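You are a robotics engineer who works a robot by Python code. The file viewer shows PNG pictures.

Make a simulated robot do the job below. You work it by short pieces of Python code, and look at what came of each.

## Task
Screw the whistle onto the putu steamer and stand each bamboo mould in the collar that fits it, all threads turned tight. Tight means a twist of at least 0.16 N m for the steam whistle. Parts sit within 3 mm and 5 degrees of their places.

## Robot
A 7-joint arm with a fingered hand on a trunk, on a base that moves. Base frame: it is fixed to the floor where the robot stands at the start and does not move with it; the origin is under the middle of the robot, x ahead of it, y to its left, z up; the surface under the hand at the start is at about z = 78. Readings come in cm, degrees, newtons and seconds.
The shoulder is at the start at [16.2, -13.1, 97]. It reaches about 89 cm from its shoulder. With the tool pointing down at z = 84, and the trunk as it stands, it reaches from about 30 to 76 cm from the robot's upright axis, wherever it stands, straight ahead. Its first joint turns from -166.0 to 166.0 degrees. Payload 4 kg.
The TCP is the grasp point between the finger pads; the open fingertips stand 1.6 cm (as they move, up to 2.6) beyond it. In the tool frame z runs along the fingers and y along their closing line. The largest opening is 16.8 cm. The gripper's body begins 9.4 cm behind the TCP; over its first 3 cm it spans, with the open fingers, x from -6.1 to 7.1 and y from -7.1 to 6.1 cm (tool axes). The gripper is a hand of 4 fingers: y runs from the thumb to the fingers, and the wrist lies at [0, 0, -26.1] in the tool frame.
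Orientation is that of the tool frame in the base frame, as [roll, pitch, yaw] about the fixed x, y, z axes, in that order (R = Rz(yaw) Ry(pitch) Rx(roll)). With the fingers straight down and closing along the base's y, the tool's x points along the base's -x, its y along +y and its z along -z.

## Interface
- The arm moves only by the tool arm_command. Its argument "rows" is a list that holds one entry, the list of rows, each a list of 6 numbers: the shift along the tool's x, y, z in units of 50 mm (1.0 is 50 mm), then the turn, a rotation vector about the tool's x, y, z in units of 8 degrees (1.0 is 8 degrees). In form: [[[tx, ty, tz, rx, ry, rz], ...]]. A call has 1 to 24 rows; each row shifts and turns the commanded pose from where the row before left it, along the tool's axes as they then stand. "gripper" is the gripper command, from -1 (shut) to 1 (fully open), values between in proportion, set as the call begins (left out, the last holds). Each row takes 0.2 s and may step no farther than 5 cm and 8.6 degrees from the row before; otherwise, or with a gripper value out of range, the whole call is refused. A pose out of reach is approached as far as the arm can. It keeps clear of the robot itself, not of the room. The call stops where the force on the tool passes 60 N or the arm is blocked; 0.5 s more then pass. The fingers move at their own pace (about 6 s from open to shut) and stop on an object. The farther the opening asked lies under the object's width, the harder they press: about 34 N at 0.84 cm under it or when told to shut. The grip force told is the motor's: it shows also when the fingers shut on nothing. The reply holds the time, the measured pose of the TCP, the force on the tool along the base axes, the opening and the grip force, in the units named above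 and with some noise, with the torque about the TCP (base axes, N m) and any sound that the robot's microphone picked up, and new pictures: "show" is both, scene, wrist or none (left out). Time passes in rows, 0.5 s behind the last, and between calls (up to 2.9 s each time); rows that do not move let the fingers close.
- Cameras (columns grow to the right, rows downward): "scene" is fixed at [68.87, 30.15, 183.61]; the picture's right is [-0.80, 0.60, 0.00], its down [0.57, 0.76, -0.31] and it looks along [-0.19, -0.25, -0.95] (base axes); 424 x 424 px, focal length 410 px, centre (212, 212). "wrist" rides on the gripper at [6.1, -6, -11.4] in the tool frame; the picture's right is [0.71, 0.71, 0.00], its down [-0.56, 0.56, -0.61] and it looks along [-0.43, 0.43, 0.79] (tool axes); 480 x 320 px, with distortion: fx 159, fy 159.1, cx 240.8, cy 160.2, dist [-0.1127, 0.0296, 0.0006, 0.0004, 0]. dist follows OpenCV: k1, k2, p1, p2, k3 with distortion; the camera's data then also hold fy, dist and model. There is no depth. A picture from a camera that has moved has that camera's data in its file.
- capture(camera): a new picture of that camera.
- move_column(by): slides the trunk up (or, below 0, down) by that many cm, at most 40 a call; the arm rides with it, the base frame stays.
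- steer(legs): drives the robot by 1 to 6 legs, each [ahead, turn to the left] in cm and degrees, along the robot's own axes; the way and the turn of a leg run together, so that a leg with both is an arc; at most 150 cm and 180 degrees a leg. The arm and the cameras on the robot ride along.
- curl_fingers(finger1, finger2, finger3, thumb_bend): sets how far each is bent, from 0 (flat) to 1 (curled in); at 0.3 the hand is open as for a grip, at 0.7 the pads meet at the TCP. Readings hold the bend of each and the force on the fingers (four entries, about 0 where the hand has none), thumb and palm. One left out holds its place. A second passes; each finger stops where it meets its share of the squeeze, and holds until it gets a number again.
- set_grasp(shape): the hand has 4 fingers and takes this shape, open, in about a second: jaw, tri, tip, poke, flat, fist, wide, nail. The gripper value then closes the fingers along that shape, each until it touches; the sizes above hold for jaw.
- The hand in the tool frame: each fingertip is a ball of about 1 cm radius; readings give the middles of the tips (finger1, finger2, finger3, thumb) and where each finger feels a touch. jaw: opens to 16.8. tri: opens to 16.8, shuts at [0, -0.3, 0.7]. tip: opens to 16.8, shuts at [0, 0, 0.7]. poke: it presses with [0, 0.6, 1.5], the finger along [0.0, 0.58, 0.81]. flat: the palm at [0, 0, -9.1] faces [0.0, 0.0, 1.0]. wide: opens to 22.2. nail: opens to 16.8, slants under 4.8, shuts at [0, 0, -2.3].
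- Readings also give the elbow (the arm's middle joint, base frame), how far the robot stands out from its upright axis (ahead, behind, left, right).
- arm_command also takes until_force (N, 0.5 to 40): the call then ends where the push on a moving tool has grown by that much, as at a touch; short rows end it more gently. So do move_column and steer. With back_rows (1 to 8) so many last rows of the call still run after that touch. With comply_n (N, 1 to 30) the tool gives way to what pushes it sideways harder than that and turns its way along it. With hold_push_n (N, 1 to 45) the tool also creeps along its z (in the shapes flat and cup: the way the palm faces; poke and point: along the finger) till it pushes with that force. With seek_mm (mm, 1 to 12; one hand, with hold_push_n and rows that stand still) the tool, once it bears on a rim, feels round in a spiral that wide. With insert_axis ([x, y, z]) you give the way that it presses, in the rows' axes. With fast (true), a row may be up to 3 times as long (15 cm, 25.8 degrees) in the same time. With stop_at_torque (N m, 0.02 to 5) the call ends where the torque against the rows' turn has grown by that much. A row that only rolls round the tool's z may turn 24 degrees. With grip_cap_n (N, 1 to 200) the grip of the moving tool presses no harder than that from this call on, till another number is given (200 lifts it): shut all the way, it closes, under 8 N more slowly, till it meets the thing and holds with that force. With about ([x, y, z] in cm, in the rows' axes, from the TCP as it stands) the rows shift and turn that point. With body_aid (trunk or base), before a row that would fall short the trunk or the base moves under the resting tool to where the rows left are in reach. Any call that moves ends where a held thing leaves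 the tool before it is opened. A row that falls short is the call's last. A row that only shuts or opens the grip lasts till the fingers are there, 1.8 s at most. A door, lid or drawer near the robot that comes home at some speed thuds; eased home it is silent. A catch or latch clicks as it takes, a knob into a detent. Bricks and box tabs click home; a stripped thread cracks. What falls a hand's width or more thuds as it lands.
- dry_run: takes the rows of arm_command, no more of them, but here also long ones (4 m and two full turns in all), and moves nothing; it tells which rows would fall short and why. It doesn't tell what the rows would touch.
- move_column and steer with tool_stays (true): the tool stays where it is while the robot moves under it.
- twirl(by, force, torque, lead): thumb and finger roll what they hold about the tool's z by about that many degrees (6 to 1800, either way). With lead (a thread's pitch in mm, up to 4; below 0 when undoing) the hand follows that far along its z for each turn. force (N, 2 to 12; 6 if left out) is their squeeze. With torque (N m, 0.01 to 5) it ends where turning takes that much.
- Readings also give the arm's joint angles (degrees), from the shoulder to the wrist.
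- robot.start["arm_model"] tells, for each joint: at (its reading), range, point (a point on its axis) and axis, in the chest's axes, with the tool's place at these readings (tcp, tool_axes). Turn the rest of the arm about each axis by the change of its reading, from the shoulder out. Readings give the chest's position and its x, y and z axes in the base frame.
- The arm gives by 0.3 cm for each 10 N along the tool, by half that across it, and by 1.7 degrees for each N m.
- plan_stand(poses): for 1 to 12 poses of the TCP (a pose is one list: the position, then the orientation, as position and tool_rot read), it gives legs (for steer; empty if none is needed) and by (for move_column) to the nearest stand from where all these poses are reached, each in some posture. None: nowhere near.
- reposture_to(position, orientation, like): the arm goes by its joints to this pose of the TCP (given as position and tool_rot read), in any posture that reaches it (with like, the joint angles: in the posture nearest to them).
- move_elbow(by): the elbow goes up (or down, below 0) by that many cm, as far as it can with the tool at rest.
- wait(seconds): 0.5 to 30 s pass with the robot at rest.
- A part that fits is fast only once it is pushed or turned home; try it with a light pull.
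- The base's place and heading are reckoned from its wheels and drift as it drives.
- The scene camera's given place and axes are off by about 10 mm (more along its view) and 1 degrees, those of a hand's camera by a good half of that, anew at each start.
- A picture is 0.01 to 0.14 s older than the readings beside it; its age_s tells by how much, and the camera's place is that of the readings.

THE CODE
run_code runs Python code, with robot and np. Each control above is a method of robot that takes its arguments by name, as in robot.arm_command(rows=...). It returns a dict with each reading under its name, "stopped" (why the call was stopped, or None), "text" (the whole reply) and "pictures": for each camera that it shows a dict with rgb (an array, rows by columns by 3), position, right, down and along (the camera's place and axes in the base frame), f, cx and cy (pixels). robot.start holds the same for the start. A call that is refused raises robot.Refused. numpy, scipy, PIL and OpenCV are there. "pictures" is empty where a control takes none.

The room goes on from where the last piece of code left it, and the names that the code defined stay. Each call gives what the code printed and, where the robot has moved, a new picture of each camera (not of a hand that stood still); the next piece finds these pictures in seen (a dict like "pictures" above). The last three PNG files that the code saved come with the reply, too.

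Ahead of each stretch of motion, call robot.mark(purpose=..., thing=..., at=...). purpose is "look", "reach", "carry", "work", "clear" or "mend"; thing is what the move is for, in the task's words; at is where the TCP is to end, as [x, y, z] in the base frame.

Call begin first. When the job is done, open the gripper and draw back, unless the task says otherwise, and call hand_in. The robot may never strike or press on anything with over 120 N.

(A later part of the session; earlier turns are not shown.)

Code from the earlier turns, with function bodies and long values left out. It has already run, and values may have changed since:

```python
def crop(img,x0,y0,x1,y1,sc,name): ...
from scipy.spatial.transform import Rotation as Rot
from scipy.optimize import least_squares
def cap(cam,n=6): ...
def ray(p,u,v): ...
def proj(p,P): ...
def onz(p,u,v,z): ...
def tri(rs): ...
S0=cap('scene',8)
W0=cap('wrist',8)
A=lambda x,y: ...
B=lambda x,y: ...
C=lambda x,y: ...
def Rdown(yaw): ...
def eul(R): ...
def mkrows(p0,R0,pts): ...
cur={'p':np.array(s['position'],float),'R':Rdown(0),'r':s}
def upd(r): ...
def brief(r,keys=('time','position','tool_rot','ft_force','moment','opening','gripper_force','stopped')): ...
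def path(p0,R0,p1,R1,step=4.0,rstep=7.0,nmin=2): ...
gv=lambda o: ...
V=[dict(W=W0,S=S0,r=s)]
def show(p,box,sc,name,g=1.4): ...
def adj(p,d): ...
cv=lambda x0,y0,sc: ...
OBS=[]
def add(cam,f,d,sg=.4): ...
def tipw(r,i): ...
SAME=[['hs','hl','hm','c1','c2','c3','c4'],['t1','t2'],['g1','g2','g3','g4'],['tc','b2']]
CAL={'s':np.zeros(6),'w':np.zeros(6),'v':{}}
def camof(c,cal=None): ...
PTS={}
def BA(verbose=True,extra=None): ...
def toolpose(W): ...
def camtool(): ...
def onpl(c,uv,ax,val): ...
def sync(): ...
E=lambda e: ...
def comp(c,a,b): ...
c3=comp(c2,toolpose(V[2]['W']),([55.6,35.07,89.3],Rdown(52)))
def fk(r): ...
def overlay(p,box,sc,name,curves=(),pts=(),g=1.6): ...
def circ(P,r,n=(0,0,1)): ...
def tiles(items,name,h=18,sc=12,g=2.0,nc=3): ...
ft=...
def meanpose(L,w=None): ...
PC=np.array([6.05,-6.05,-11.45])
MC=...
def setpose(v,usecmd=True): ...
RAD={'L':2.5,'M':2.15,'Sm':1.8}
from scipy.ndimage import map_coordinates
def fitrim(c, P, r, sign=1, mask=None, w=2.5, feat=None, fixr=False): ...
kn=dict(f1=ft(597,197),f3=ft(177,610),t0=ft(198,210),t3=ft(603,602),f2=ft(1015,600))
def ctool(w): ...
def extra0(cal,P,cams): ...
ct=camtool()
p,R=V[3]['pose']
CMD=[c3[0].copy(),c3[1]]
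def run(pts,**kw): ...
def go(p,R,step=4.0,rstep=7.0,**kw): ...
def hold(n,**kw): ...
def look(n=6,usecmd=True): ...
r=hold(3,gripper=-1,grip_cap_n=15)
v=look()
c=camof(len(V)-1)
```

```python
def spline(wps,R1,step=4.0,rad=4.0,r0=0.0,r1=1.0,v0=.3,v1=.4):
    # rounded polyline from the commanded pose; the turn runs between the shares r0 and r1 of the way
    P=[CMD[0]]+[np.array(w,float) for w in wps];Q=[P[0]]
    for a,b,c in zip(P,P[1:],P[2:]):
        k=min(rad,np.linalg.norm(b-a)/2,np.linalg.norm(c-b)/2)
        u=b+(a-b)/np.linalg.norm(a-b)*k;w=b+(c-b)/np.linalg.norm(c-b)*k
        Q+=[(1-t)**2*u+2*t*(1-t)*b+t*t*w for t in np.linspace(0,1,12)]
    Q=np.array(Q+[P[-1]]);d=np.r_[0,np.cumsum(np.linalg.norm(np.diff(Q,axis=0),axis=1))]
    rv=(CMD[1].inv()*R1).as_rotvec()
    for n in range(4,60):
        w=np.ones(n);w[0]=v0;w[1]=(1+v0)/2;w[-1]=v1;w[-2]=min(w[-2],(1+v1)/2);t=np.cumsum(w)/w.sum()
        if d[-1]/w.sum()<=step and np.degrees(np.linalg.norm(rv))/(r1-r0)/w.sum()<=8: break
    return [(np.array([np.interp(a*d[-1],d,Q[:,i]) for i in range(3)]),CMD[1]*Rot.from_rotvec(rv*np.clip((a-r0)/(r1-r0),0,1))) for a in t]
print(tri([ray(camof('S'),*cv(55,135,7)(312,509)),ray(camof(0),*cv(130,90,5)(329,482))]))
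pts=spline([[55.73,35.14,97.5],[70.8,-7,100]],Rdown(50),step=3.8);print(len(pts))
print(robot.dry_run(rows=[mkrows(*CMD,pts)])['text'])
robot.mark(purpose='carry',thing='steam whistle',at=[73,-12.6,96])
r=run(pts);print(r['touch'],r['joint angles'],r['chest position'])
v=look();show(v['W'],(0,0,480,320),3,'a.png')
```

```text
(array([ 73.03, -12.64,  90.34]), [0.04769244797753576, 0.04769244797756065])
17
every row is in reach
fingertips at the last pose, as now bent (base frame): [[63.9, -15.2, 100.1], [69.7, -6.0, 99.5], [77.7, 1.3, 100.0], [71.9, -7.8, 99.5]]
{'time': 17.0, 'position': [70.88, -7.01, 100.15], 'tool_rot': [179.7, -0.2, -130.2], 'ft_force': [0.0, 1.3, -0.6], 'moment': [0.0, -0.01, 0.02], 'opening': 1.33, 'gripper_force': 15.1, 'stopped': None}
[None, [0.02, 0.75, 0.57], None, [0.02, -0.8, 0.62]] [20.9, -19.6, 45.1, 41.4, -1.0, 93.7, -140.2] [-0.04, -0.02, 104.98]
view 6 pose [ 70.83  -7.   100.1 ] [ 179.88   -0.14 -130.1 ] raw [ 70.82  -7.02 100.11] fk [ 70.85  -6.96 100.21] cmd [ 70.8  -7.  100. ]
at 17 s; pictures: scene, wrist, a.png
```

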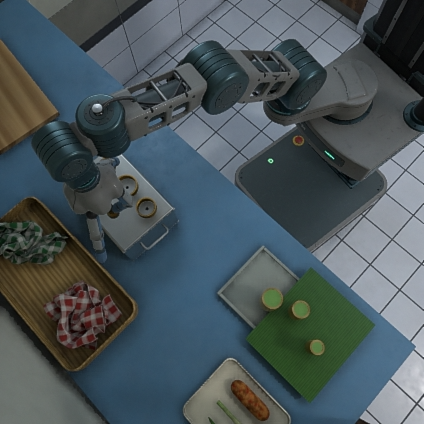

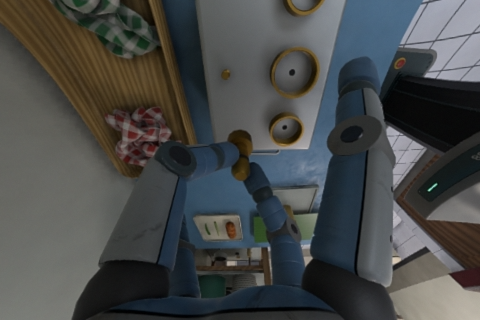

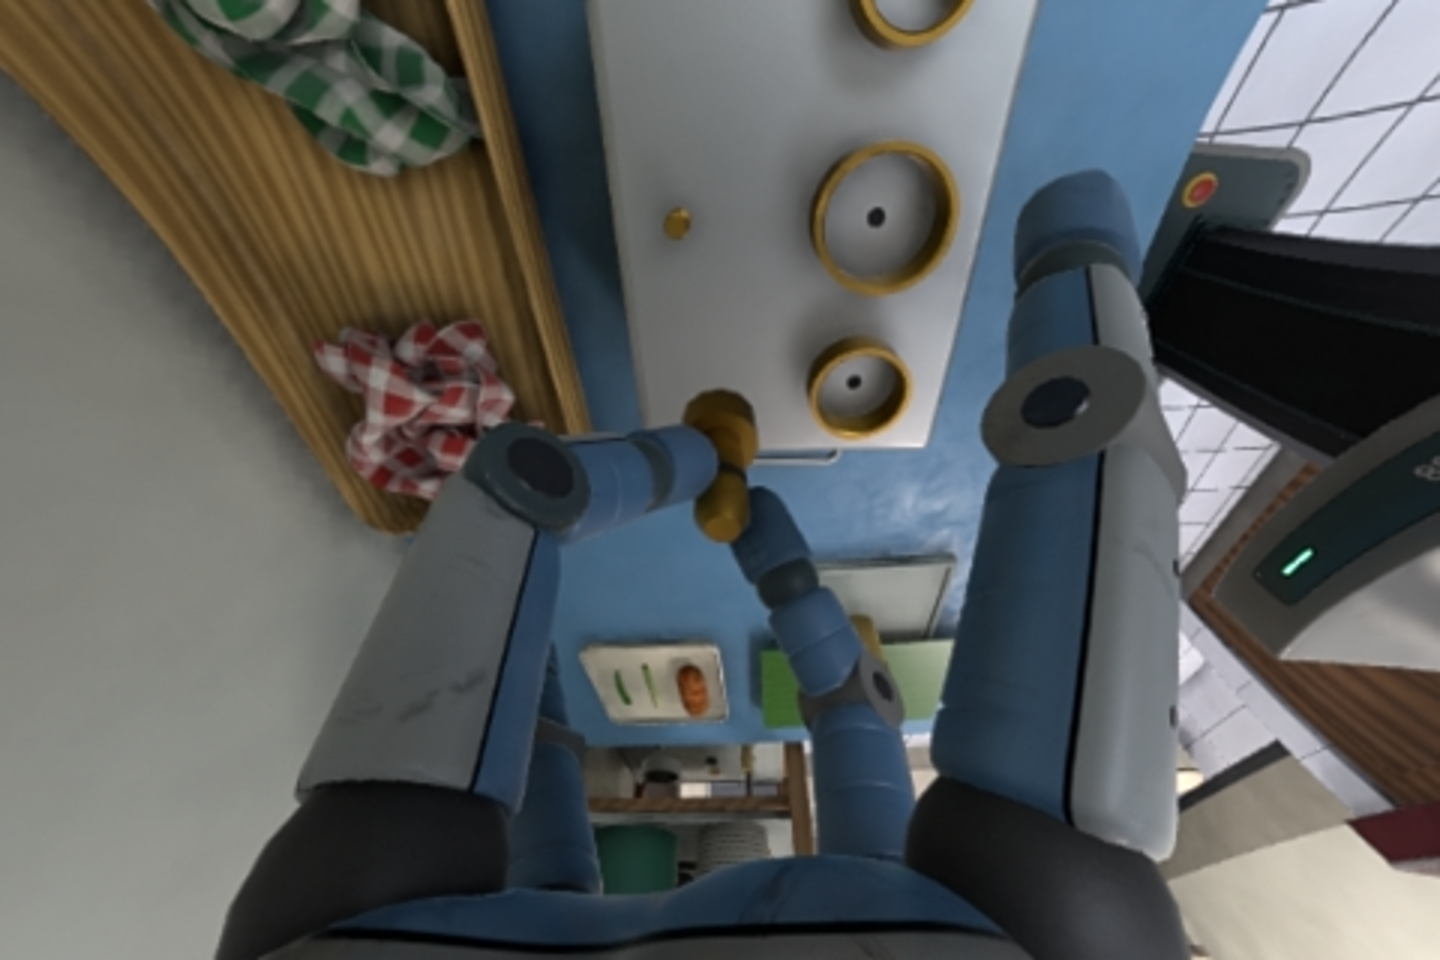

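```python
def darkc(c,P,h=5):
    u=proj(c,P)[0]
    for it in range(3):
        x0,y0=int(round(u[0]))-h,int(round(u[1]))-h;im=c['rgb'][y0:y0+2*h,x0:x0+2*h,1]
        bg=np.median(np.r_[im[0],im[-1],im[:,0],im[:,-1]]);w=(bg-im-.25*(bg-im.min())).clip(0)
        yy,xx=np.mgrid[:2*h,:2*h];u=np.array([x0+.5+(w*xx).sum()/w.sum(),y0+.5+(w*yy).sum()/w.sum()])
    return u
for n in('hl','hm'):
    u=darkc(camof(6),PTS[n],6);print(n,u,proj(camof(6),PTS[n]));OBS.append((6,n,u,.15))
for i,o in enumerate(OBS):
    if o[1] in('hl','hm','hs') and o[0] in('S',0):
        u=darkc(camof(o[0]),PTS[o[1]],3);print(o[:3],u)
for n in('L','M'):
    c=camof(4);P,rr,k,e=fitrim(c,PTS[n],{'L':2.42,'M':2.02}[n]);print(n,P,round(rr,3),k,round(e,3));OBS.append((4,n,proj(c,P)[0],.25))
f6=tiles([(V[6]['W'],(226,74)),(V[0]['W'],(196,185)),(S0,(100,208))],'a.png',h=9,sc=24,g=1.6)
c=camof(6);p,R=V[6]['pose']
ct=camtool()
overlay(V[6]['W'],(210,120,270,190),14,'b.png',[proj(ct,circ([0,0,z],rr)) for z,rr in[(-1.13,.52),(2.87,1.3),(5.4,1.3)]],g=2.0)
Sn=adj(V[6]['S'],CAL['s'])
for n in RAD: print(n,fitrim(Sn,PTS[n],RAD[n]),fitrim(camof('S'),PTS[n],RAD[n]))
show(V[6]['W'],(255,0,335,155),7,'c.png')
```

```text
hl [292.14  72.52] [[292.03  71.47]]
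hm [285.21 127.95] [[284.69 126.68]]
('S', 'hs', array([108.14, 166.86])) [108.21 166.98]
('S', 'hl', array([127.14, 187.57])) [127.24 187.54]
('S', 'hm', array([147.  , 208.71])) [147.1  208.71]
(0, 'hs', array([185.2, 151.4])) [185.35 151.65]
(0, 'hl', array([211.4, 166.4])) [211.35 166.6 ]
(0, 'hm', array([234.4, 179.6])) [234.46 179.57]
L [53.18 28.61 86.58] 2.359 40 0.004
M [49.78 34.37 86.54] 1.942 30 0.01
L (array([53.27, 28.62, 86.58]), np.float64(2.4162480972288325), np.int64(40), np.float64(0.01982660174659423)) (array([53.2 , 28.57, 86.58]), np.float64(2.4204000066918785), np.int64(43), np.float64(0.020432611922270194))
M (array([49.71, 34.44, 86.54]), np.float64(2.0328448596976716), np.int64(60), np.float64(0.010944237566240078)) (array([49.71, 34.44, 86.54]), np.float64(2.032896313061633), np.int64(60), np.float64(0.0021584686202742454))
Sm (array([52.25, 42.79, 86.56]), np.float64(1.6195026702402167), np.int64(60), np.float64(0.018661201698863095)) (array([52.25, 42.79, 86.56]), np.float64(1.6188390133213273), np.int64(60), np.float64(0.017735477572895175))
at 17 s; pictures: a.png, b.png, c.png
```

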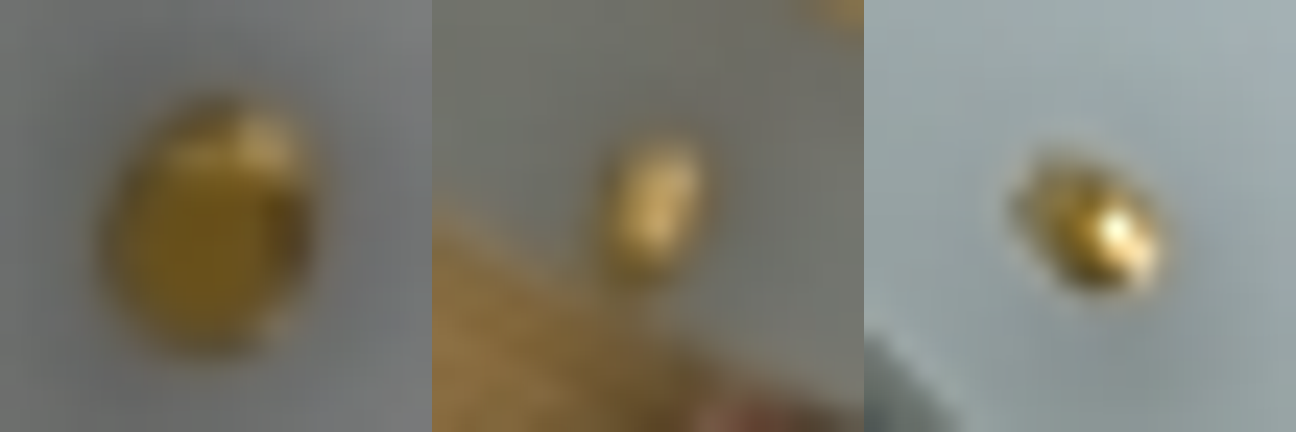

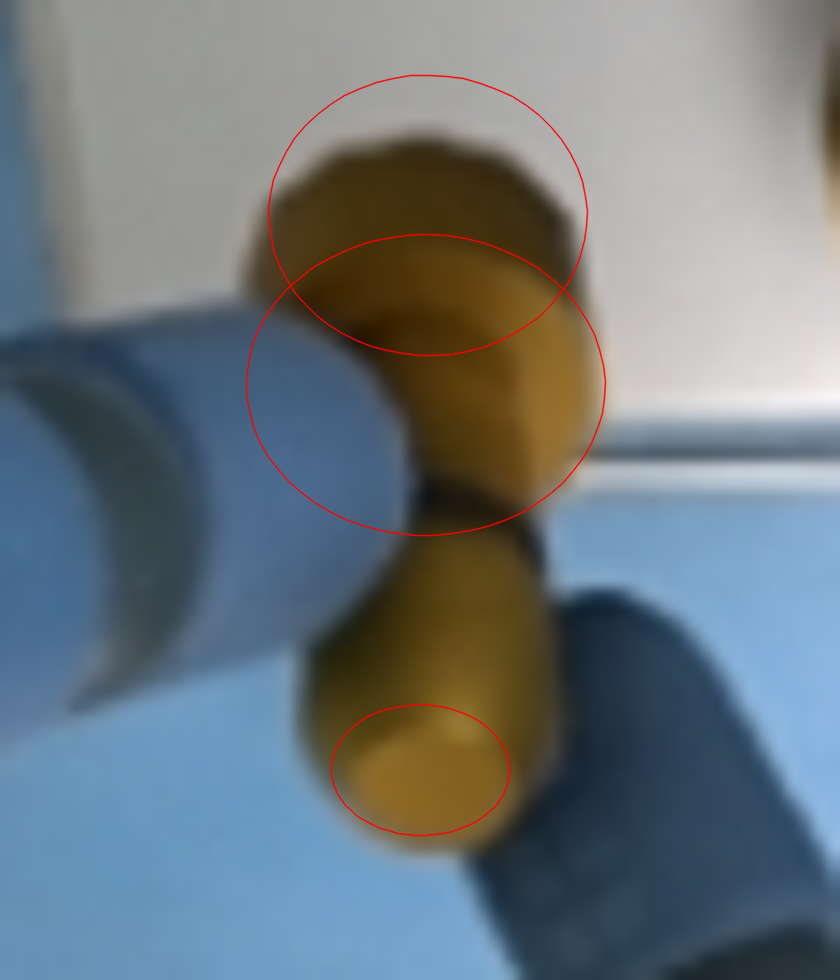

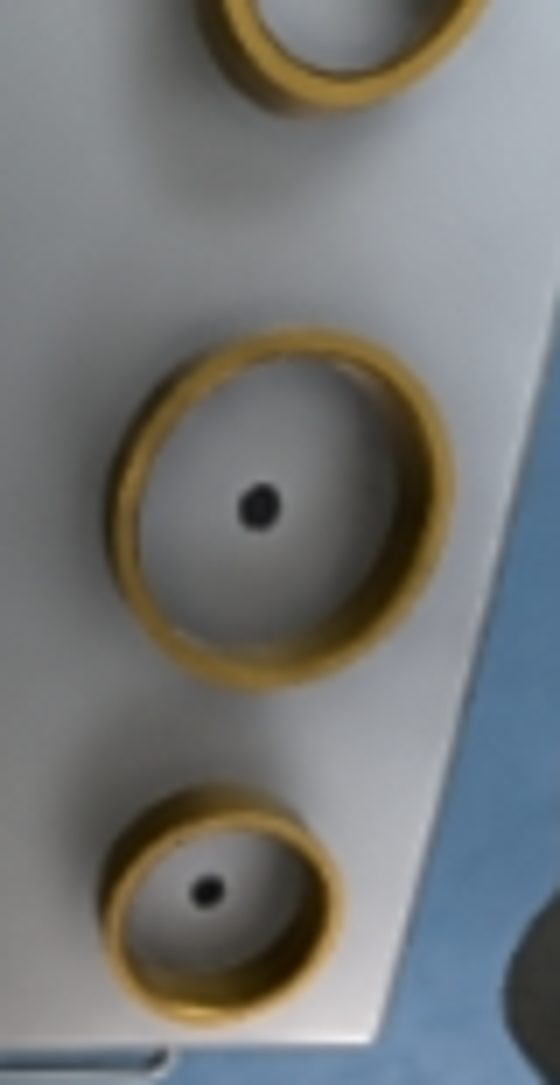

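```python
RIM=[]
RAD={'L':2.4,'M':2.0,'Sm':1.6}
for cam in ['S',1,2,3,4]:
    for n in RAD:
        if cam in(3,4) and n=='Sm': continue
        c=camof(cam);P,rr,k,e=fitrim(c,PTS[n],RAD[n]);RIM.append((cam,n,rr/(c['position'][2]-P[2]),.12/c['f']*(1.5 if cam==1 else 1)))
add(6,f6,dict(st=(200,252)),.25);add(0,f6,dict(st=(640,255)),.4);add('S',f6,dict(st=(1064,203)),.4)
add(6,cv(255,0,7),dict(c2=(380,1043)),.5);add(6,cv(0,0,3),dict(t1=(956,555),g4=(762,651),g3=(765,729)),.6)
def extra1(cal,P,cams):
    R=[extra0(cal,P,cams)]
    for n in RAD:
        L=[(a*(cams[c]['position'][2]-P[n][2]),max(.012,sg*np.linalg.norm(cams[c]['position']-P[n]))) for c,m,a,sg in RIM if m==n]
        x,w=np.array(L).T;mu=np.average(x,weights=w**-2);RAD[n]=mu;R.append((x-mu)/w)
    return np.concatenate(R)
BA(extra=extra1);print(RAD,camtool()['position']);print(CAL['v'])
c=camof(1)
overlay(V[1]['W'],(225,120,270,175),16,'a.png',[proj(c,circ([*PTS['L'][:2],z],RAD['L'])) for z in(PTS['L'][2],78.4,79.4)])
ct=camtool();p,R=V[5]['pose'];zt=p[2]-PTS['Wt'][2];zn=p[2]-PTS['Wn'][2];print(zt,zn)
overlay(V[6]['W'],(210,120,270,190),14,'b.png',[proj(ct,circ([0,0,z],rr)) for z,rr in[(zt,.52),(zn,1.3),(4.4,1.3)]],g=2.0)
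```

```text
cost 51.91865196142825 n 123 
scene [-0.05  0.16  1.38 -0.16 -1.33  0.38] [0.4  0.37 0.2  0.24 0.27 0.08] 
wrist [ 0.21 -0.9   0.39  0.05 -0.47  0.28] [0.1  0.17 0.14 0.12 0.13 0.16]
L [53.12 28.53 86.44] [0.09 0.1  0.2 ]
M [49.63 34.43 86.39] [0.09 0.11 0.21]
Sm [52.18 42.76 86.46] [0.09 0.13 0.21]
Wn [55.67 35.1  80.89] [0.09 0.12 0.25]
Wt [55.67 35.1  84.89] [0.09 0.12 0.23]
b2 [58.73 -2.21 78.37] [0.16 0.14 0.27]
c1 [ 61.09 -25.7   88.92] [0.17 0.17 0.21]
c2 [58.8  -2.26 88.86] [0.12 0.13 0.21]
c3 [ 76.51 -23.98  88.93] [0.18 0.18 0.21]
c4 [74.14 -0.44 88.88] [0.17 0.15 0.21]
g1 [39.7  28.4  80.29] [0.14 0.13 0.25]
g2 [36.81 48.04 80.32] [0.15 0.19 0.25]
g3 [60.45 51.54 80.34] [0.11 0.19 0.24]
g4 [63.35 31.9  80.25] [0.11 0.13 0.24]
hl [ 64.85 -13.53  89.04] [0.11 0.11 0.19]
hm [64.02 -5.96 89.17] [0.1  0.1  0.19]
hs [ 65.58 -21.13  89.05] [0.13 0.12 0.2 ]
st [ 73.   -12.67  90.41] [0.11 0.11 0.23]
t1 [45.41 16.79 79.02] [0.13 0.13 0.28]
t2 [62.14 19.19 79.1 ] [0.13 0.12 0.27]
tc [32.06 57.53 78.31] [0.2  0.26 0.27]
  big S c4 [ 0.79 -0.84]
  big 0 c4 [-1.03  0.76]
  big 1 t2 [ 0.12 -1.06]
  big 6 t1 [0.42 1.79]
{'L': np.float64(2.406463180879349), 'M': np.float64(2.0034288069944717), 'Sm': np.float64(1.6376399076239856)} [  6.53  -6.23 -10.59]
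{0: array([ 0.01,  0.01,  0.  , -0.02,  0.02,  0.01]), 1: array([-0.03, -0.02,  0.01,  0.03, -0.04, -0.01]), 2: array([ 0.  , -0.01,  0.01, -0.  ,  0.01, -0.01]), 3: array([ 0.04,  0.02,  0.04, -0.01,  0.02,  0.01]), 4: array([-0.02,  0.02, -0.05,  0.  , -0.  , -0.  ]), 6: array([-0.01, -0.02, -0.01,  0.  , -0.01,  0.02])}
-1.0077580924176885 2.995669759702764
at 17 s; pictures: a.png, b.png
```

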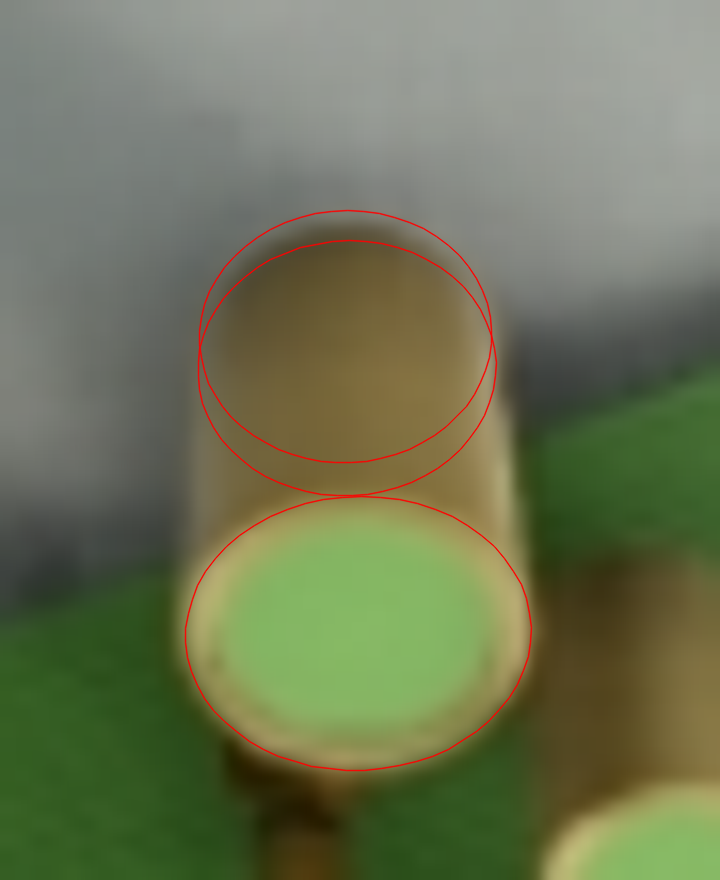

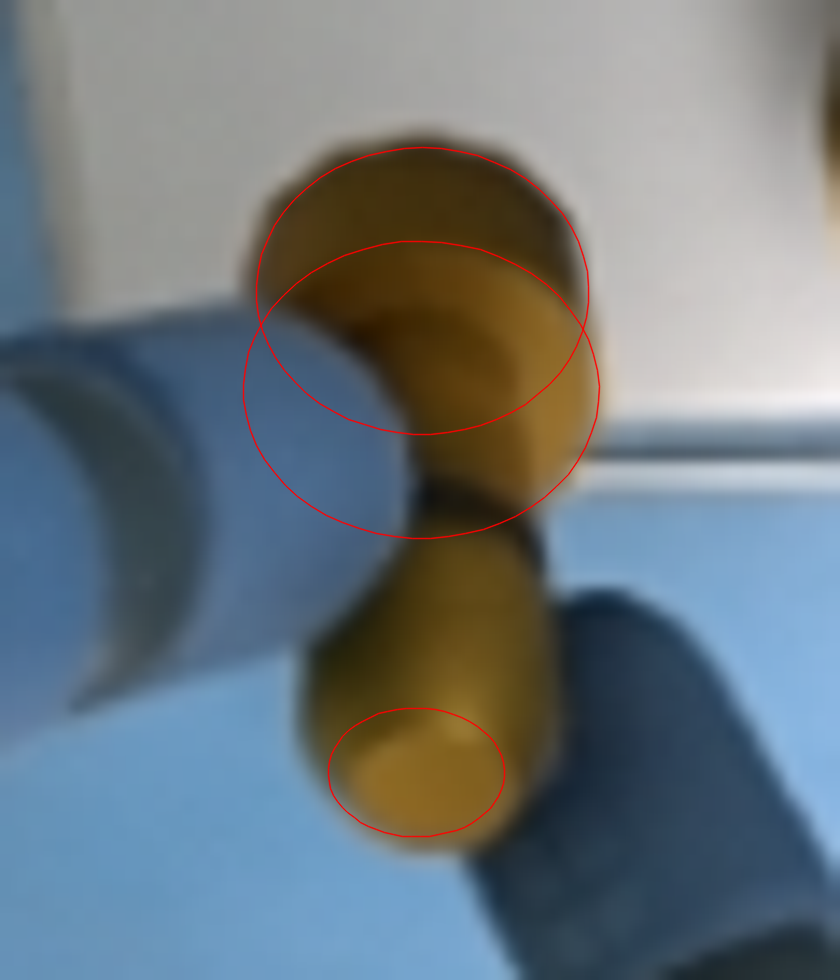

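```python
OBS[:]=[o for o in OBS if not(o[0]==6 and o[1]=='t1')]
r=go([73.0,-12.67,98.8],Rdown(50),step=2.0);print(r['touch'],r['joint angles'])
v=look(8);i=len(V)-1;c=camof(i);ct=camtool()
overlay(v['W'],(210,110,270,190),13,'a.png',[proj(c,circ(PTS['st'],.55)),proj(c,circ([*PTS['st'][:2],88.95],.55))]+[proj(ct,circ([0,0,z],rr)) for z,rr in[(zt,.52),(zn,1.3),(4.65,1.3)]],g=1.8)
for n in('hs','hl','hm'): print(n,darkc(c,PTS[n],6),proj(c,PTS[n]))
show(v['W'],(180,20,360,200),6,'b.png')
```

```text
{'time': 18.5, 'position': [73.03, -12.58, 98.98], 'tool_rot': [179.8, -0.1, -130.1], 'ft_force': [0.5, -0.3, -1.2], 'moment': [-0.03, 0.04, 0.02], 'opening': 1.29, 'gripper_force': 15.1, 'stopped': None}
[None, [0.05, 0.84, 0.61], None, [0.0, -0.81, 0.5]] [10.2, 0.5, 62.8, 11.8, -0.1, 105.5, -150.5]
view 7 pose [ 73.   -12.57  98.9 ] [ 179.9    -0.06 -130.08] raw [ 73.01 -12.54  98.98] fk [ 72.94 -12.46  98.9 ] cmd [ 73.   -12.67  98.8 ]
hs [311.96  57.04] [[311.52  56.53]]
hl [300.41 119.5 ] [[299.66 119.09]]
hm [286.43 156.72] [[291.35 162.64]]
at 18 s; pictures: scene, wrist, a.png, b.png
```

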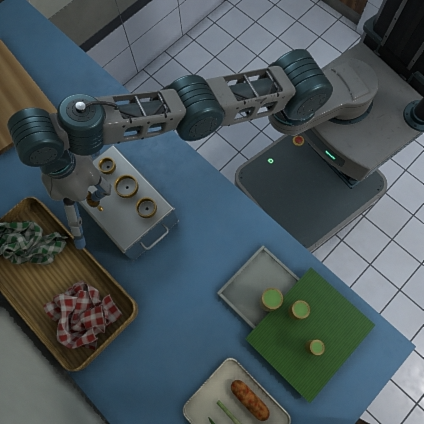

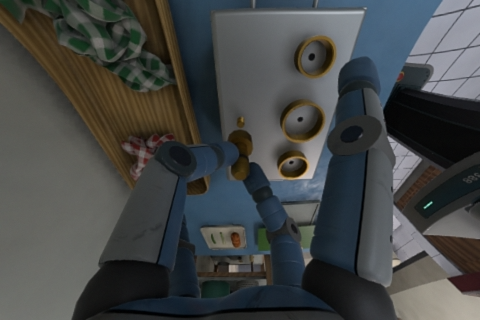

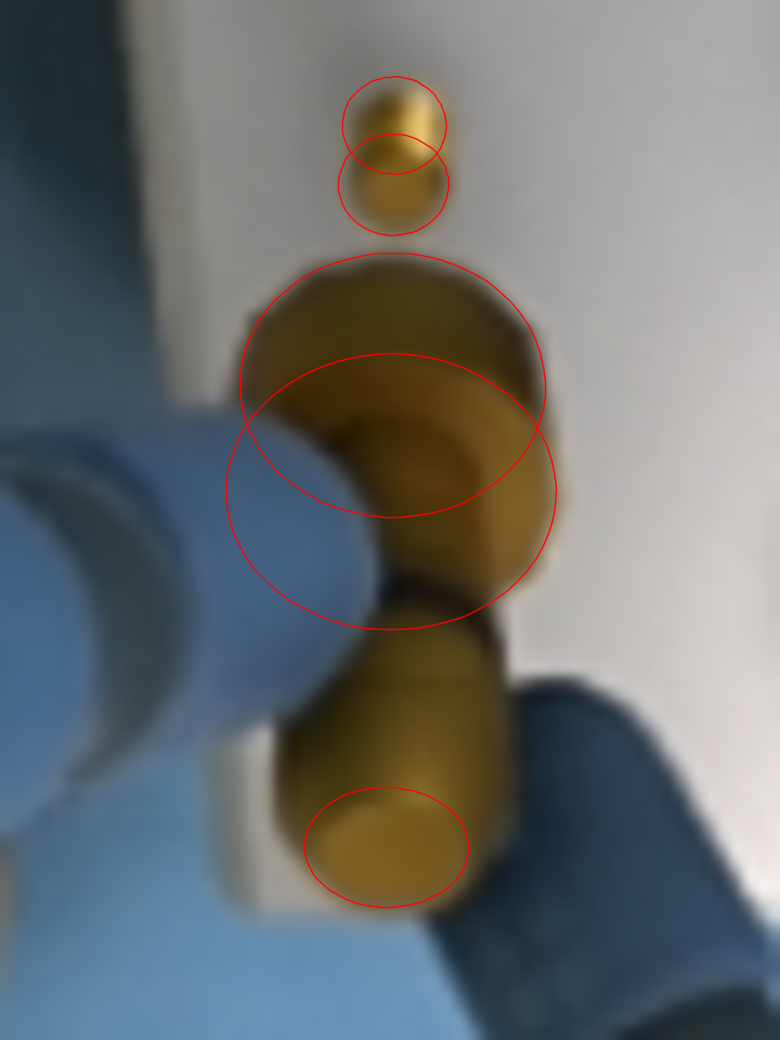

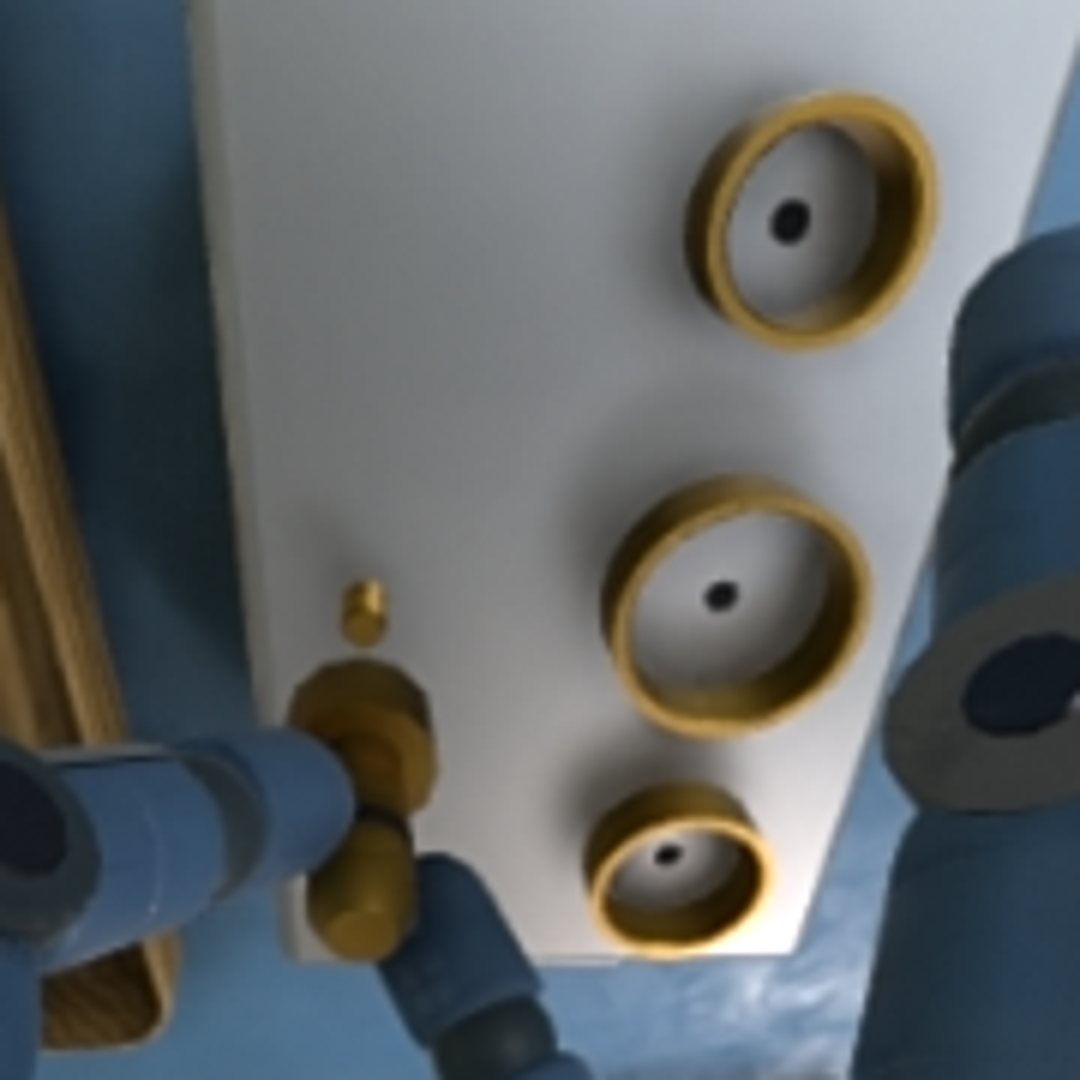

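```python
OBS.append((7,'hs',darkc(c,PTS['hs'],6),.15));OBS.append((7,'hl',darkc(c,PTS['hl'],6),.15));add(7,cv(180,20,6),dict(hm=(668,854)),.25);add(7,cv(210,110,13),dict(st=(397,186)),.25)
BA(False,extra1);print(PTS['st'],CAL['v'][7],V[7]['pose'][1].inv().apply(PTS['st']-V[7]['pose'][0]))
X=np.array([PTS['st'][0],PTS['st'][1]-.04])
pts=[(np.r_[X,z],Rdown(50)) for z in [98.3,97.8,97.3,96.8,96.3,95.9,95.6]+list(np.arange(95.45,93.7,-.12))]
r=run(pts,until_force=2.5);print(r['text'])
v=look(6);c=camof(len(V)-1);ct=camtool()
def wview(v,name='a.png'):
    c=adj(v['W'],CAL['w']);ct=camtool()
    overlay(v['W'],(210,110,270,190),12,name,[proj(c,circ([*PTS['st'][:2],88.95],1.3))]+[proj(ct,circ([0,0,z],rr)) for z,rr in[(zt,.52),(zn,1.3),(4.65,1.3)]],g=1.8)
wview(v);show(v['S'],(70,170,130,230),14,'b.png',1.6)
```

```text
cost 51.271792961542815 n 129 
scene [-0.17  0.32  1.44 -0.04 -1.24  0.38] [0.38 0.37 0.2  0.23 0.25 0.07] 
wrist [ 0.27 -0.92  0.42  0.1  -0.52  0.28] [0.1  0.16 0.14 0.11 0.13 0.15]
[ 72.94 -12.7   90.35] [-0.03 -0.01 -0.    0.   -0.01 -0.02] [ 0.12 -0.05  8.55]
{'time': 22.7, 'position': [72.94, -12.69, 94.7], 'tool_rot': [179.9, -0.2, -130.2], 'ft_force': [0.3, -0.3, 0.9], 'moment': [-0.02, -0.01, 0.01], 'opening': 1.29, 'gripper_force': 14.6, 'stopped': "stopped in row 18: the force on the tool changed by as much as was asked; the commanded pose now lies on the row's line, as far along as the tool got"}
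cmd resynced [ 73.   -12.64  94.66] [ 179.95   -0.19 -130.2 ]
time: 22.7
position: [72.94, -12.69, 94.7]
tool_rot: [179.9, -0.2, -130.2]
ft_force: [0.3, -0.3, 0.9]
moment: [-0.02, -0.01, 0.01]
opening: 1.29
gripper_force: 14.6
shape: tip
bend: [0.21, 0.68, 0.17, 0.67]
finger forces: [0.0, 14.3, 0.0, 0.0, 14.6, 0.0]
fingertips: [[10.46, -0.04, 0.14], [0.06, 1.46, 0.65], [-10.91, -0.02, -0.13], [-0.06, -1.53, 0.58]]
touch: [-, [0.01, 0.68, 0.6], -, [-0.1, -0.87, 0.52]]
joint angles: [5.9, 9.5, 55.2, 34.5, -22.7, 90.4, -132.5]
elbow: [45.26, -7.71, 116.8]
joints allow a turn about the tool's z of: [340.0, -40.0]
trunk travel left (down, up): [-53.4, 5.6]
robot x, y, heading: [-0.15, -0.18, 0.1]
stands out: [81.6, 25.5, 26.7, 26.7]
chest position: [0.06, 0.11, 104.94]
chest axes: [[1.0, 0.0, -0.0001], [0.0, 1.0, 0.0], [0.0001, 0.0, 1.0]]
stopped in row 18: the force on the tool changed by as much as was asked; the commanded pose now lies on the row's line, as far along as the tool got
view 8 pose [ 73.   -12.62  94.64] [ 179.95   -0.2  -130.2 ] raw [ 72.97 -12.58  94.58] fk [ 73.07 -12.58  94.62] cmd [ 73.   -12.64  94.66]
at 23 s; pictures: scene, wrist, a.png, b.png
```

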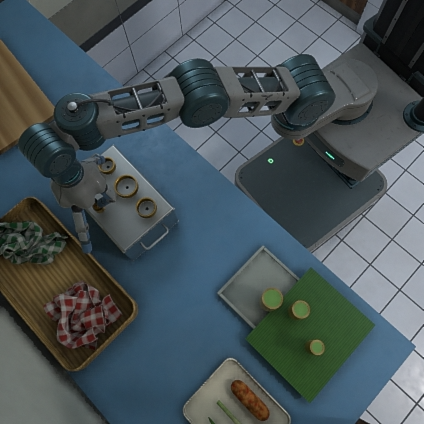

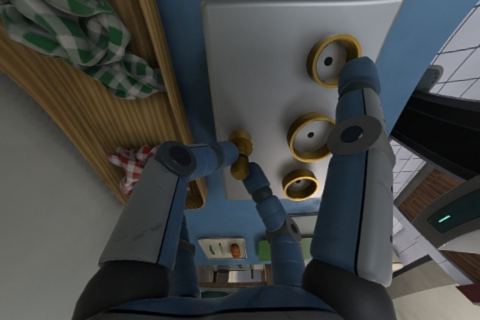

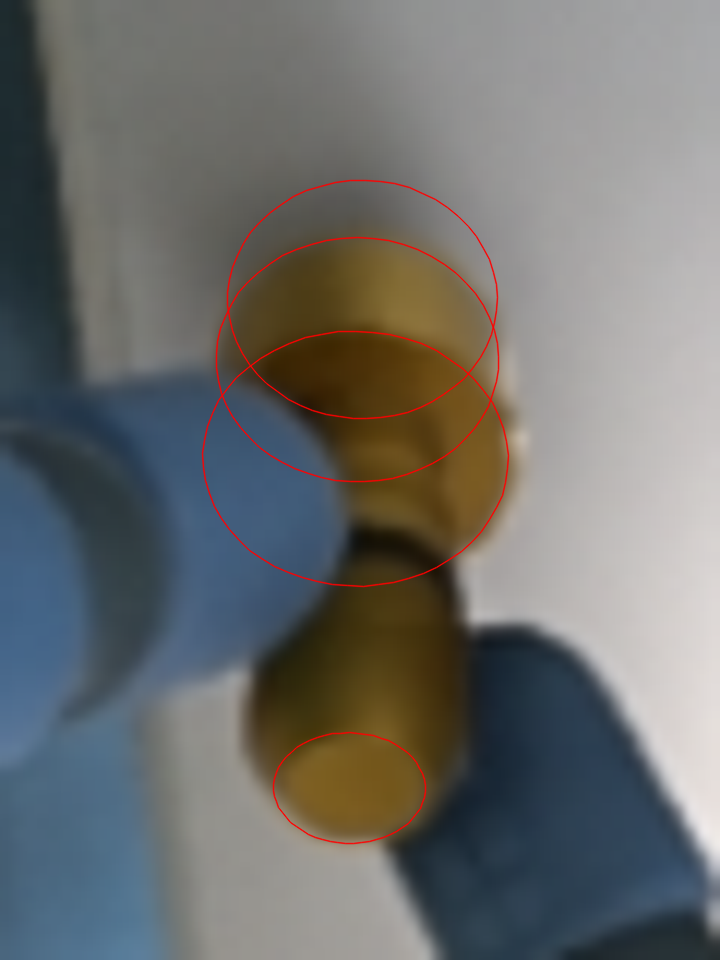

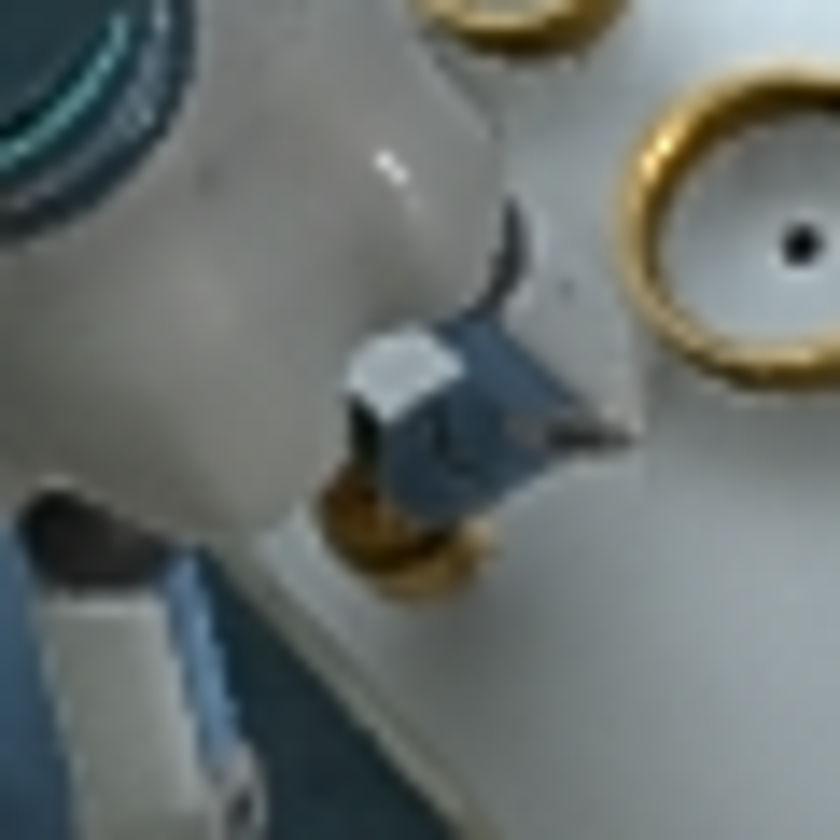

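```python
robot.mark(purpose='work',thing='steam whistle',at=[72.95,-12.7,93.8])
def turn(deg,n,dz=0,**kw):
    w=np.ones(n);w[0]=w[-1]=.5 if n>3 else 1;t=np.cumsum(w)/w.sum()
    return run([(CMD[0]-[0,0,dz*a],CMD[1]*Rot.from_euler('z',deg*a,degrees=True)) for a in t],**kw)
r=turn(180,13,hold_push_n=3,stop_at_torque=.14);print(r['text'])
v=look(6);wview(v);show(v['S'],(70,170,130,230),14,'b.png',1.6)
```

```text
{'time': 25.7, 'position': [72.92, -12.71, 94.55], 'tool_rot': [179.9, 0.1, 49.9], 'ft_force': [1.8, -1.9, 3.1], 'moment': [0.02, 0.02, -0.01], 'opening': 1.3, 'gripper_force': 15.0, 'stopped': None}
cmd resynced [ 72.94 -12.67  94.51] [179.97   0.15  49.9 ]
time: 25.7
position: [72.92, -12.71, 94.55]
tool_rot: [179.9, 0.1, 49.9]
ft_force: [1.8, -1.9, 3.1]
moment: [0.02, 0.02, -0.01]
opening: 1.3
gripper_force: 15.0
shape: tip
bend: [0.21, 0.68, 0.17, 0.67]
finger forces: [0.0, 16.1, 0.0, 0.0, 12.6, 0.1]
fingertips: [[10.46, -0.04, 0.14], [0.06, 1.46, 0.65], [-10.91, -0.02, -0.13], [-0.04, -1.38, 0.64]]
touch: [-, [-0.01, 0.81, 0.65], -, [0.04, -0.76, 0.61]]
joint angles: [7.4, 1.1, 54.6, 35.9, 23.1, 89.6, 8.5]
elbow: [45.76, -5.7, 117.21]
joints allow a turn about the tool's z of: [170.0, -220.0]
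trunk travel left (down, up): [-53.4, 5.6]
robot x, y, heading: [-0.15, -0.18, 0.1]
stands out: [81.3, 25.5, 26.7, 26.7]
chest position: [0.05, 0.08, 104.94]
chest axes: [[1.0, 0.0, 0.0], [0.0, 1.0, 0.0003], [0.0, -0.0003, 1.0]]
view 9 pose [ 72.95 -12.67  94.49] [179.99   0.15  49.91] raw [ 72.96 -12.66  94.41] fk [ 72.96 -12.64  94.48] cmd [ 72.94 -12.67  94.51]
at 26 s; pictures: scene, wrist, a.png, b.png
```

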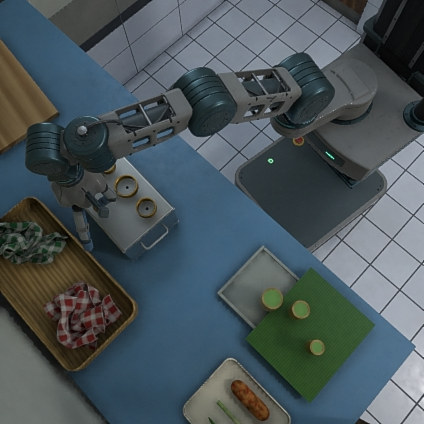

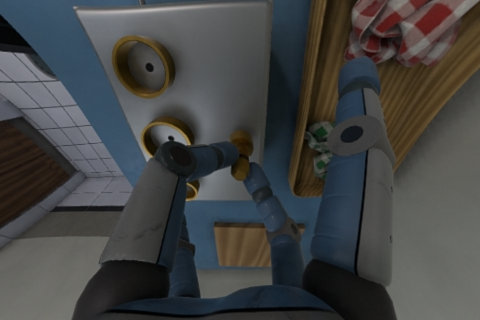

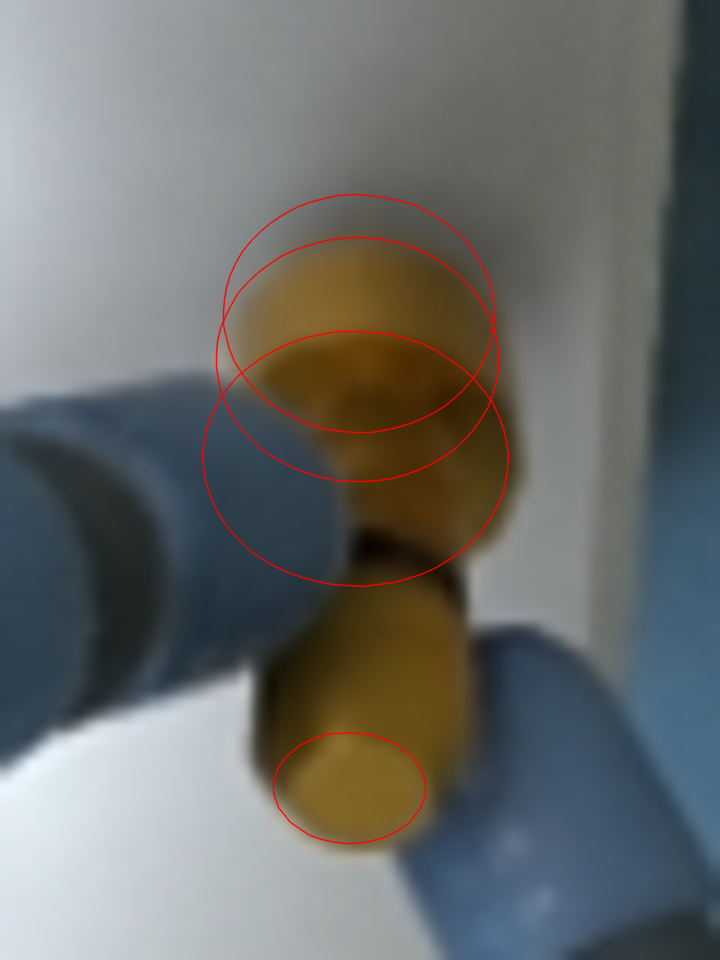

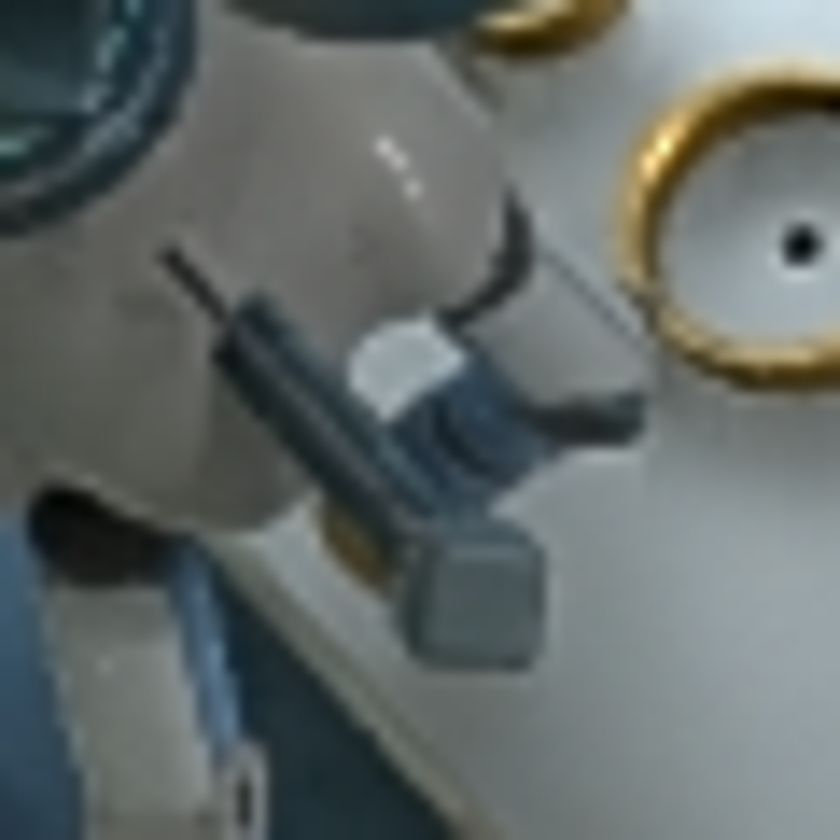

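```python
for i,n in[(8,'hs'),(8,'hl'),(9,'hs')]:
    u=darkc(camof(i),PTS[n],7);print(i,n,u,proj(camof(i),PTS[n]));OBS.append((i,n,u,.15))
BA(False,extra1);print(PTS['st'],PTS['hs'],PTS['hl'],PTS['hm'],camtool()['position'])
def resync(r):
    upd(r);CMD[0],CMD[1]=meanpose([(cur['p'],cur['R']),fk(r)])
r=robot.twirl(by=360,force=8,torque=.2,lead=2.0);resync(r);print(r['text'])
v=look(6);wview(v)
```

```text
8 hs [328.48  61.42] [[328.18  61.13]]
8 hl [311.38 135.49] [[310.61 134.5 ]]
9 hs [180.61 175.69] [[185.45 183.85]]
cost 88.65709010906002 n 135 
scene [-1.48 -0.27  0.77 -0.49 -0.22  0.23] [0.34 0.37 0.19 0.23 0.2  0.06] 
wrist [ 0.29 -0.1   0.59  0.22 -0.09  0.38] [0.07 0.14 0.14 0.1  0.13 0.13]
[ 72.74 -12.    90.85] [ 65.34 -20.4   89.44] [ 64.61 -12.87  89.64] [63.81 -5.37 89.66] [  6.05  -5.65 -10.93]
time: 49.7
position: [72.9, -12.84, 94.39]
tool_rot: [179.9, -0.2, 49.5]
ft_force: [0.4, -0.8, 0.0]
mean force: [0.17, -1.04, -0.1]
moment: [0.01, -0.01, 0.0]
opening: 2.19
gripper_force: 0.0
shape: tip
bend: [0.1, 0.65, 0.11, 0.65]
finger forces: [0.0, 0.0, 0.1, 0.1, 0.0, 0.0]
fingertips: [[11.96, 0.04, -0.81], [0.02, 2.01, 0.6], [-11.65, -0.01, -0.65], [-0.01, -1.95, 0.58]]
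joint angles: [-1.5, 13.6, 55.5, 34.4, 18.0, 90.0, 10.4]
elbow: [45.73, -4.65, 116.88]
trunk travel left (down, up): [-53.4, 5.6]
robot x, y, heading: [-0.15, -0.18, 0.1]
stands out: [82.2, 25.5, 26.7, 26.7]
chest position: [-0.02, -0.1, 104.84]
chest axes: [[1.0, 0.0, 0.0001], [0.0, 1.0, 0.0003], [-0.0001, -0.0003, 1.0]]
fingers rolled: 360.0
strokes: 4
view 10 pose [ 72.9  -12.81  94.36] [179.91  -0.12  49.52] raw [ 72.9  -12.73  94.39] fk [ 72.89 -12.82  94.3 ] cmd [ 72.9  -12.83  94.35]
at 50 s; pictures: scene, wrist, a.png
```

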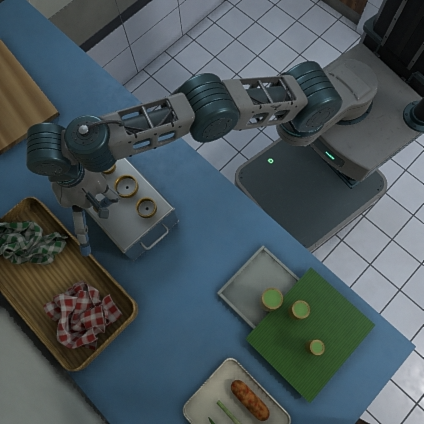

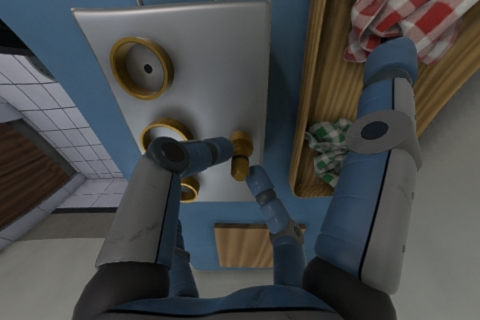

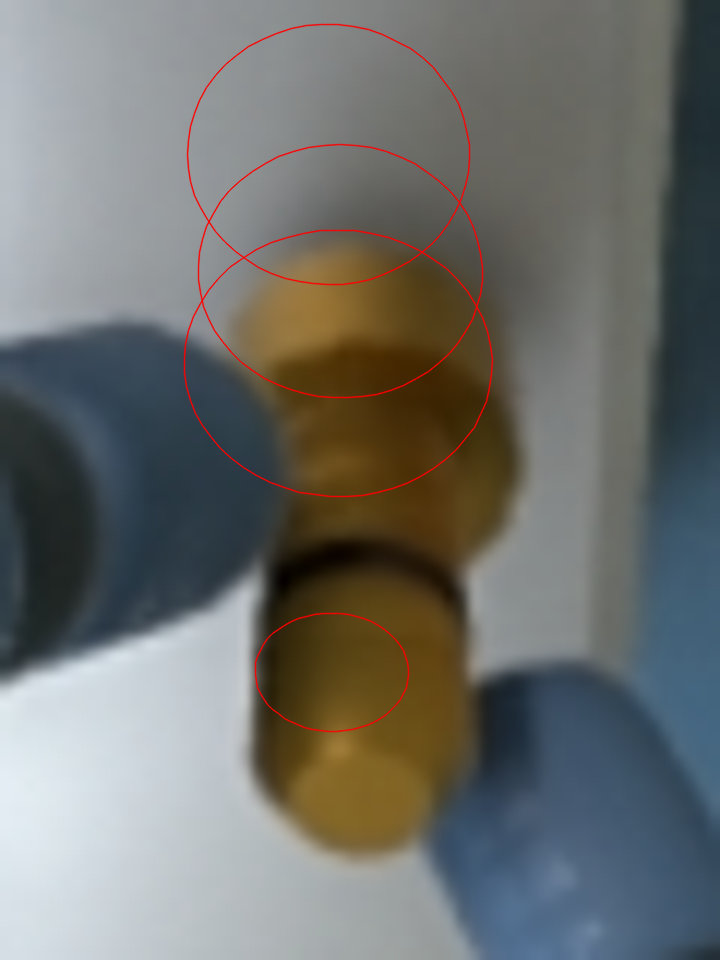

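```python
OBS[:]=[o for o in OBS if not(o[0]==9)];CAL['v'].pop(9,None)
BA(False,extra1)
for i,n in[(9,'hm'),(10,'hm')]:
    u=darkc(camof(i),PTS[n],7);print(i,n,u,proj(camof(i),PTS[n]));OBS.append((i,n,u,.15))
BA(False,extra1);print(PTS['st'],PTS['hs'],PTS['hl'],PTS['hm'],camtool()['position']);print(CAL['v'])
def ringz(i):
    c=camof(i);u=proj(c,[*PTS['st'][:2],93.7])[0];x=int(round(u[0]))
    col=c['rgb'][:,x-2:x+2,0].mean(1);t=np.arange(145,166,.05);pr=map_coordinates(col,[t-.5],order=3);vv=t[pr.argmin()]
    o,d=ray(c,x,vv);h=np.linalg.norm(PTS['st'][:2]-o[:2])-.8
    return round(vv,2),round(o[2]+d[2]*h/np.linalg.norm(d[:2]),2)
for i in(8,9,10): print(i,ringz(i))
wview(V[10])
```

```text
cost 56.237301343855975 n 133 
scene [-0.19  0.33  1.45 -0.04 -1.22  0.39] [0.37 0.37 0.2  0.23 0.25 0.06] 
wrist [ 0.29 -0.94  0.45  0.1  -0.54  0.28] [0.1  0.16 0.14 0.11 0.13 0.14]
9 hm [149.31  67.78] [[147.72  68.39]]
10 hm [147.77  69.16] [[146.58  67.9 ]]
cost 59.55648921857677 n 137 
scene [-0.04  0.27  1.44 -0.08 -1.34  0.4 ] [0.29 0.34 0.16 0.21 0.17 0.06] 
wrist [ 0.25 -0.95  0.42  0.07 -0.55  0.24] [0.06 0.1  0.13 0.1  0.11 0.13]
[ 72.97 -12.7   90.38] [ 65.58 -21.13  89.04] [ 64.81 -13.55  89.12] [64.01 -6.   89.12] [  6.57  -6.22 -10.53]
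{0: array([ 0.02,  0.02,  0.  , -0.05,  0.03,  0.01]), 1: array([-0.02, -0.02,  0.01,  0.02, -0.03, -0.01]), 2: array([ 0.  , -0.01,  0.  , -0.  ,  0.01, -0.02]), 3: array([ 0.04,  0.02,  0.04, -0.01,  0.03,  0.01]), 4: array([-0.02,  0.02, -0.05,  0.  , -0.01, -0.  ]), 6: array([ 0.03, -0.  , -0.01,  0.01, -0.  ,  0.04]), 7: array([-0.02,  0.  , -0.02, -0.02,  0.  , -0.03]), 8: array([-0.02, -0.04,  0.02,  0.04, -0.03,  0.  ]), 9: array([-0.03,  0.06,  0.02, -0.03, -0.01, -0.02]), 10: array([ 0.02, -0.06, -0.02,  0.03,  0.  ,  0.02])}
8 (np.float64(155.25), np.float64(93.88))
9 (np.float64(155.7), np.float64(93.84))
10 (np.float64(156.1), np.float64(93.71))
at 50 s; pictures: a.png
```

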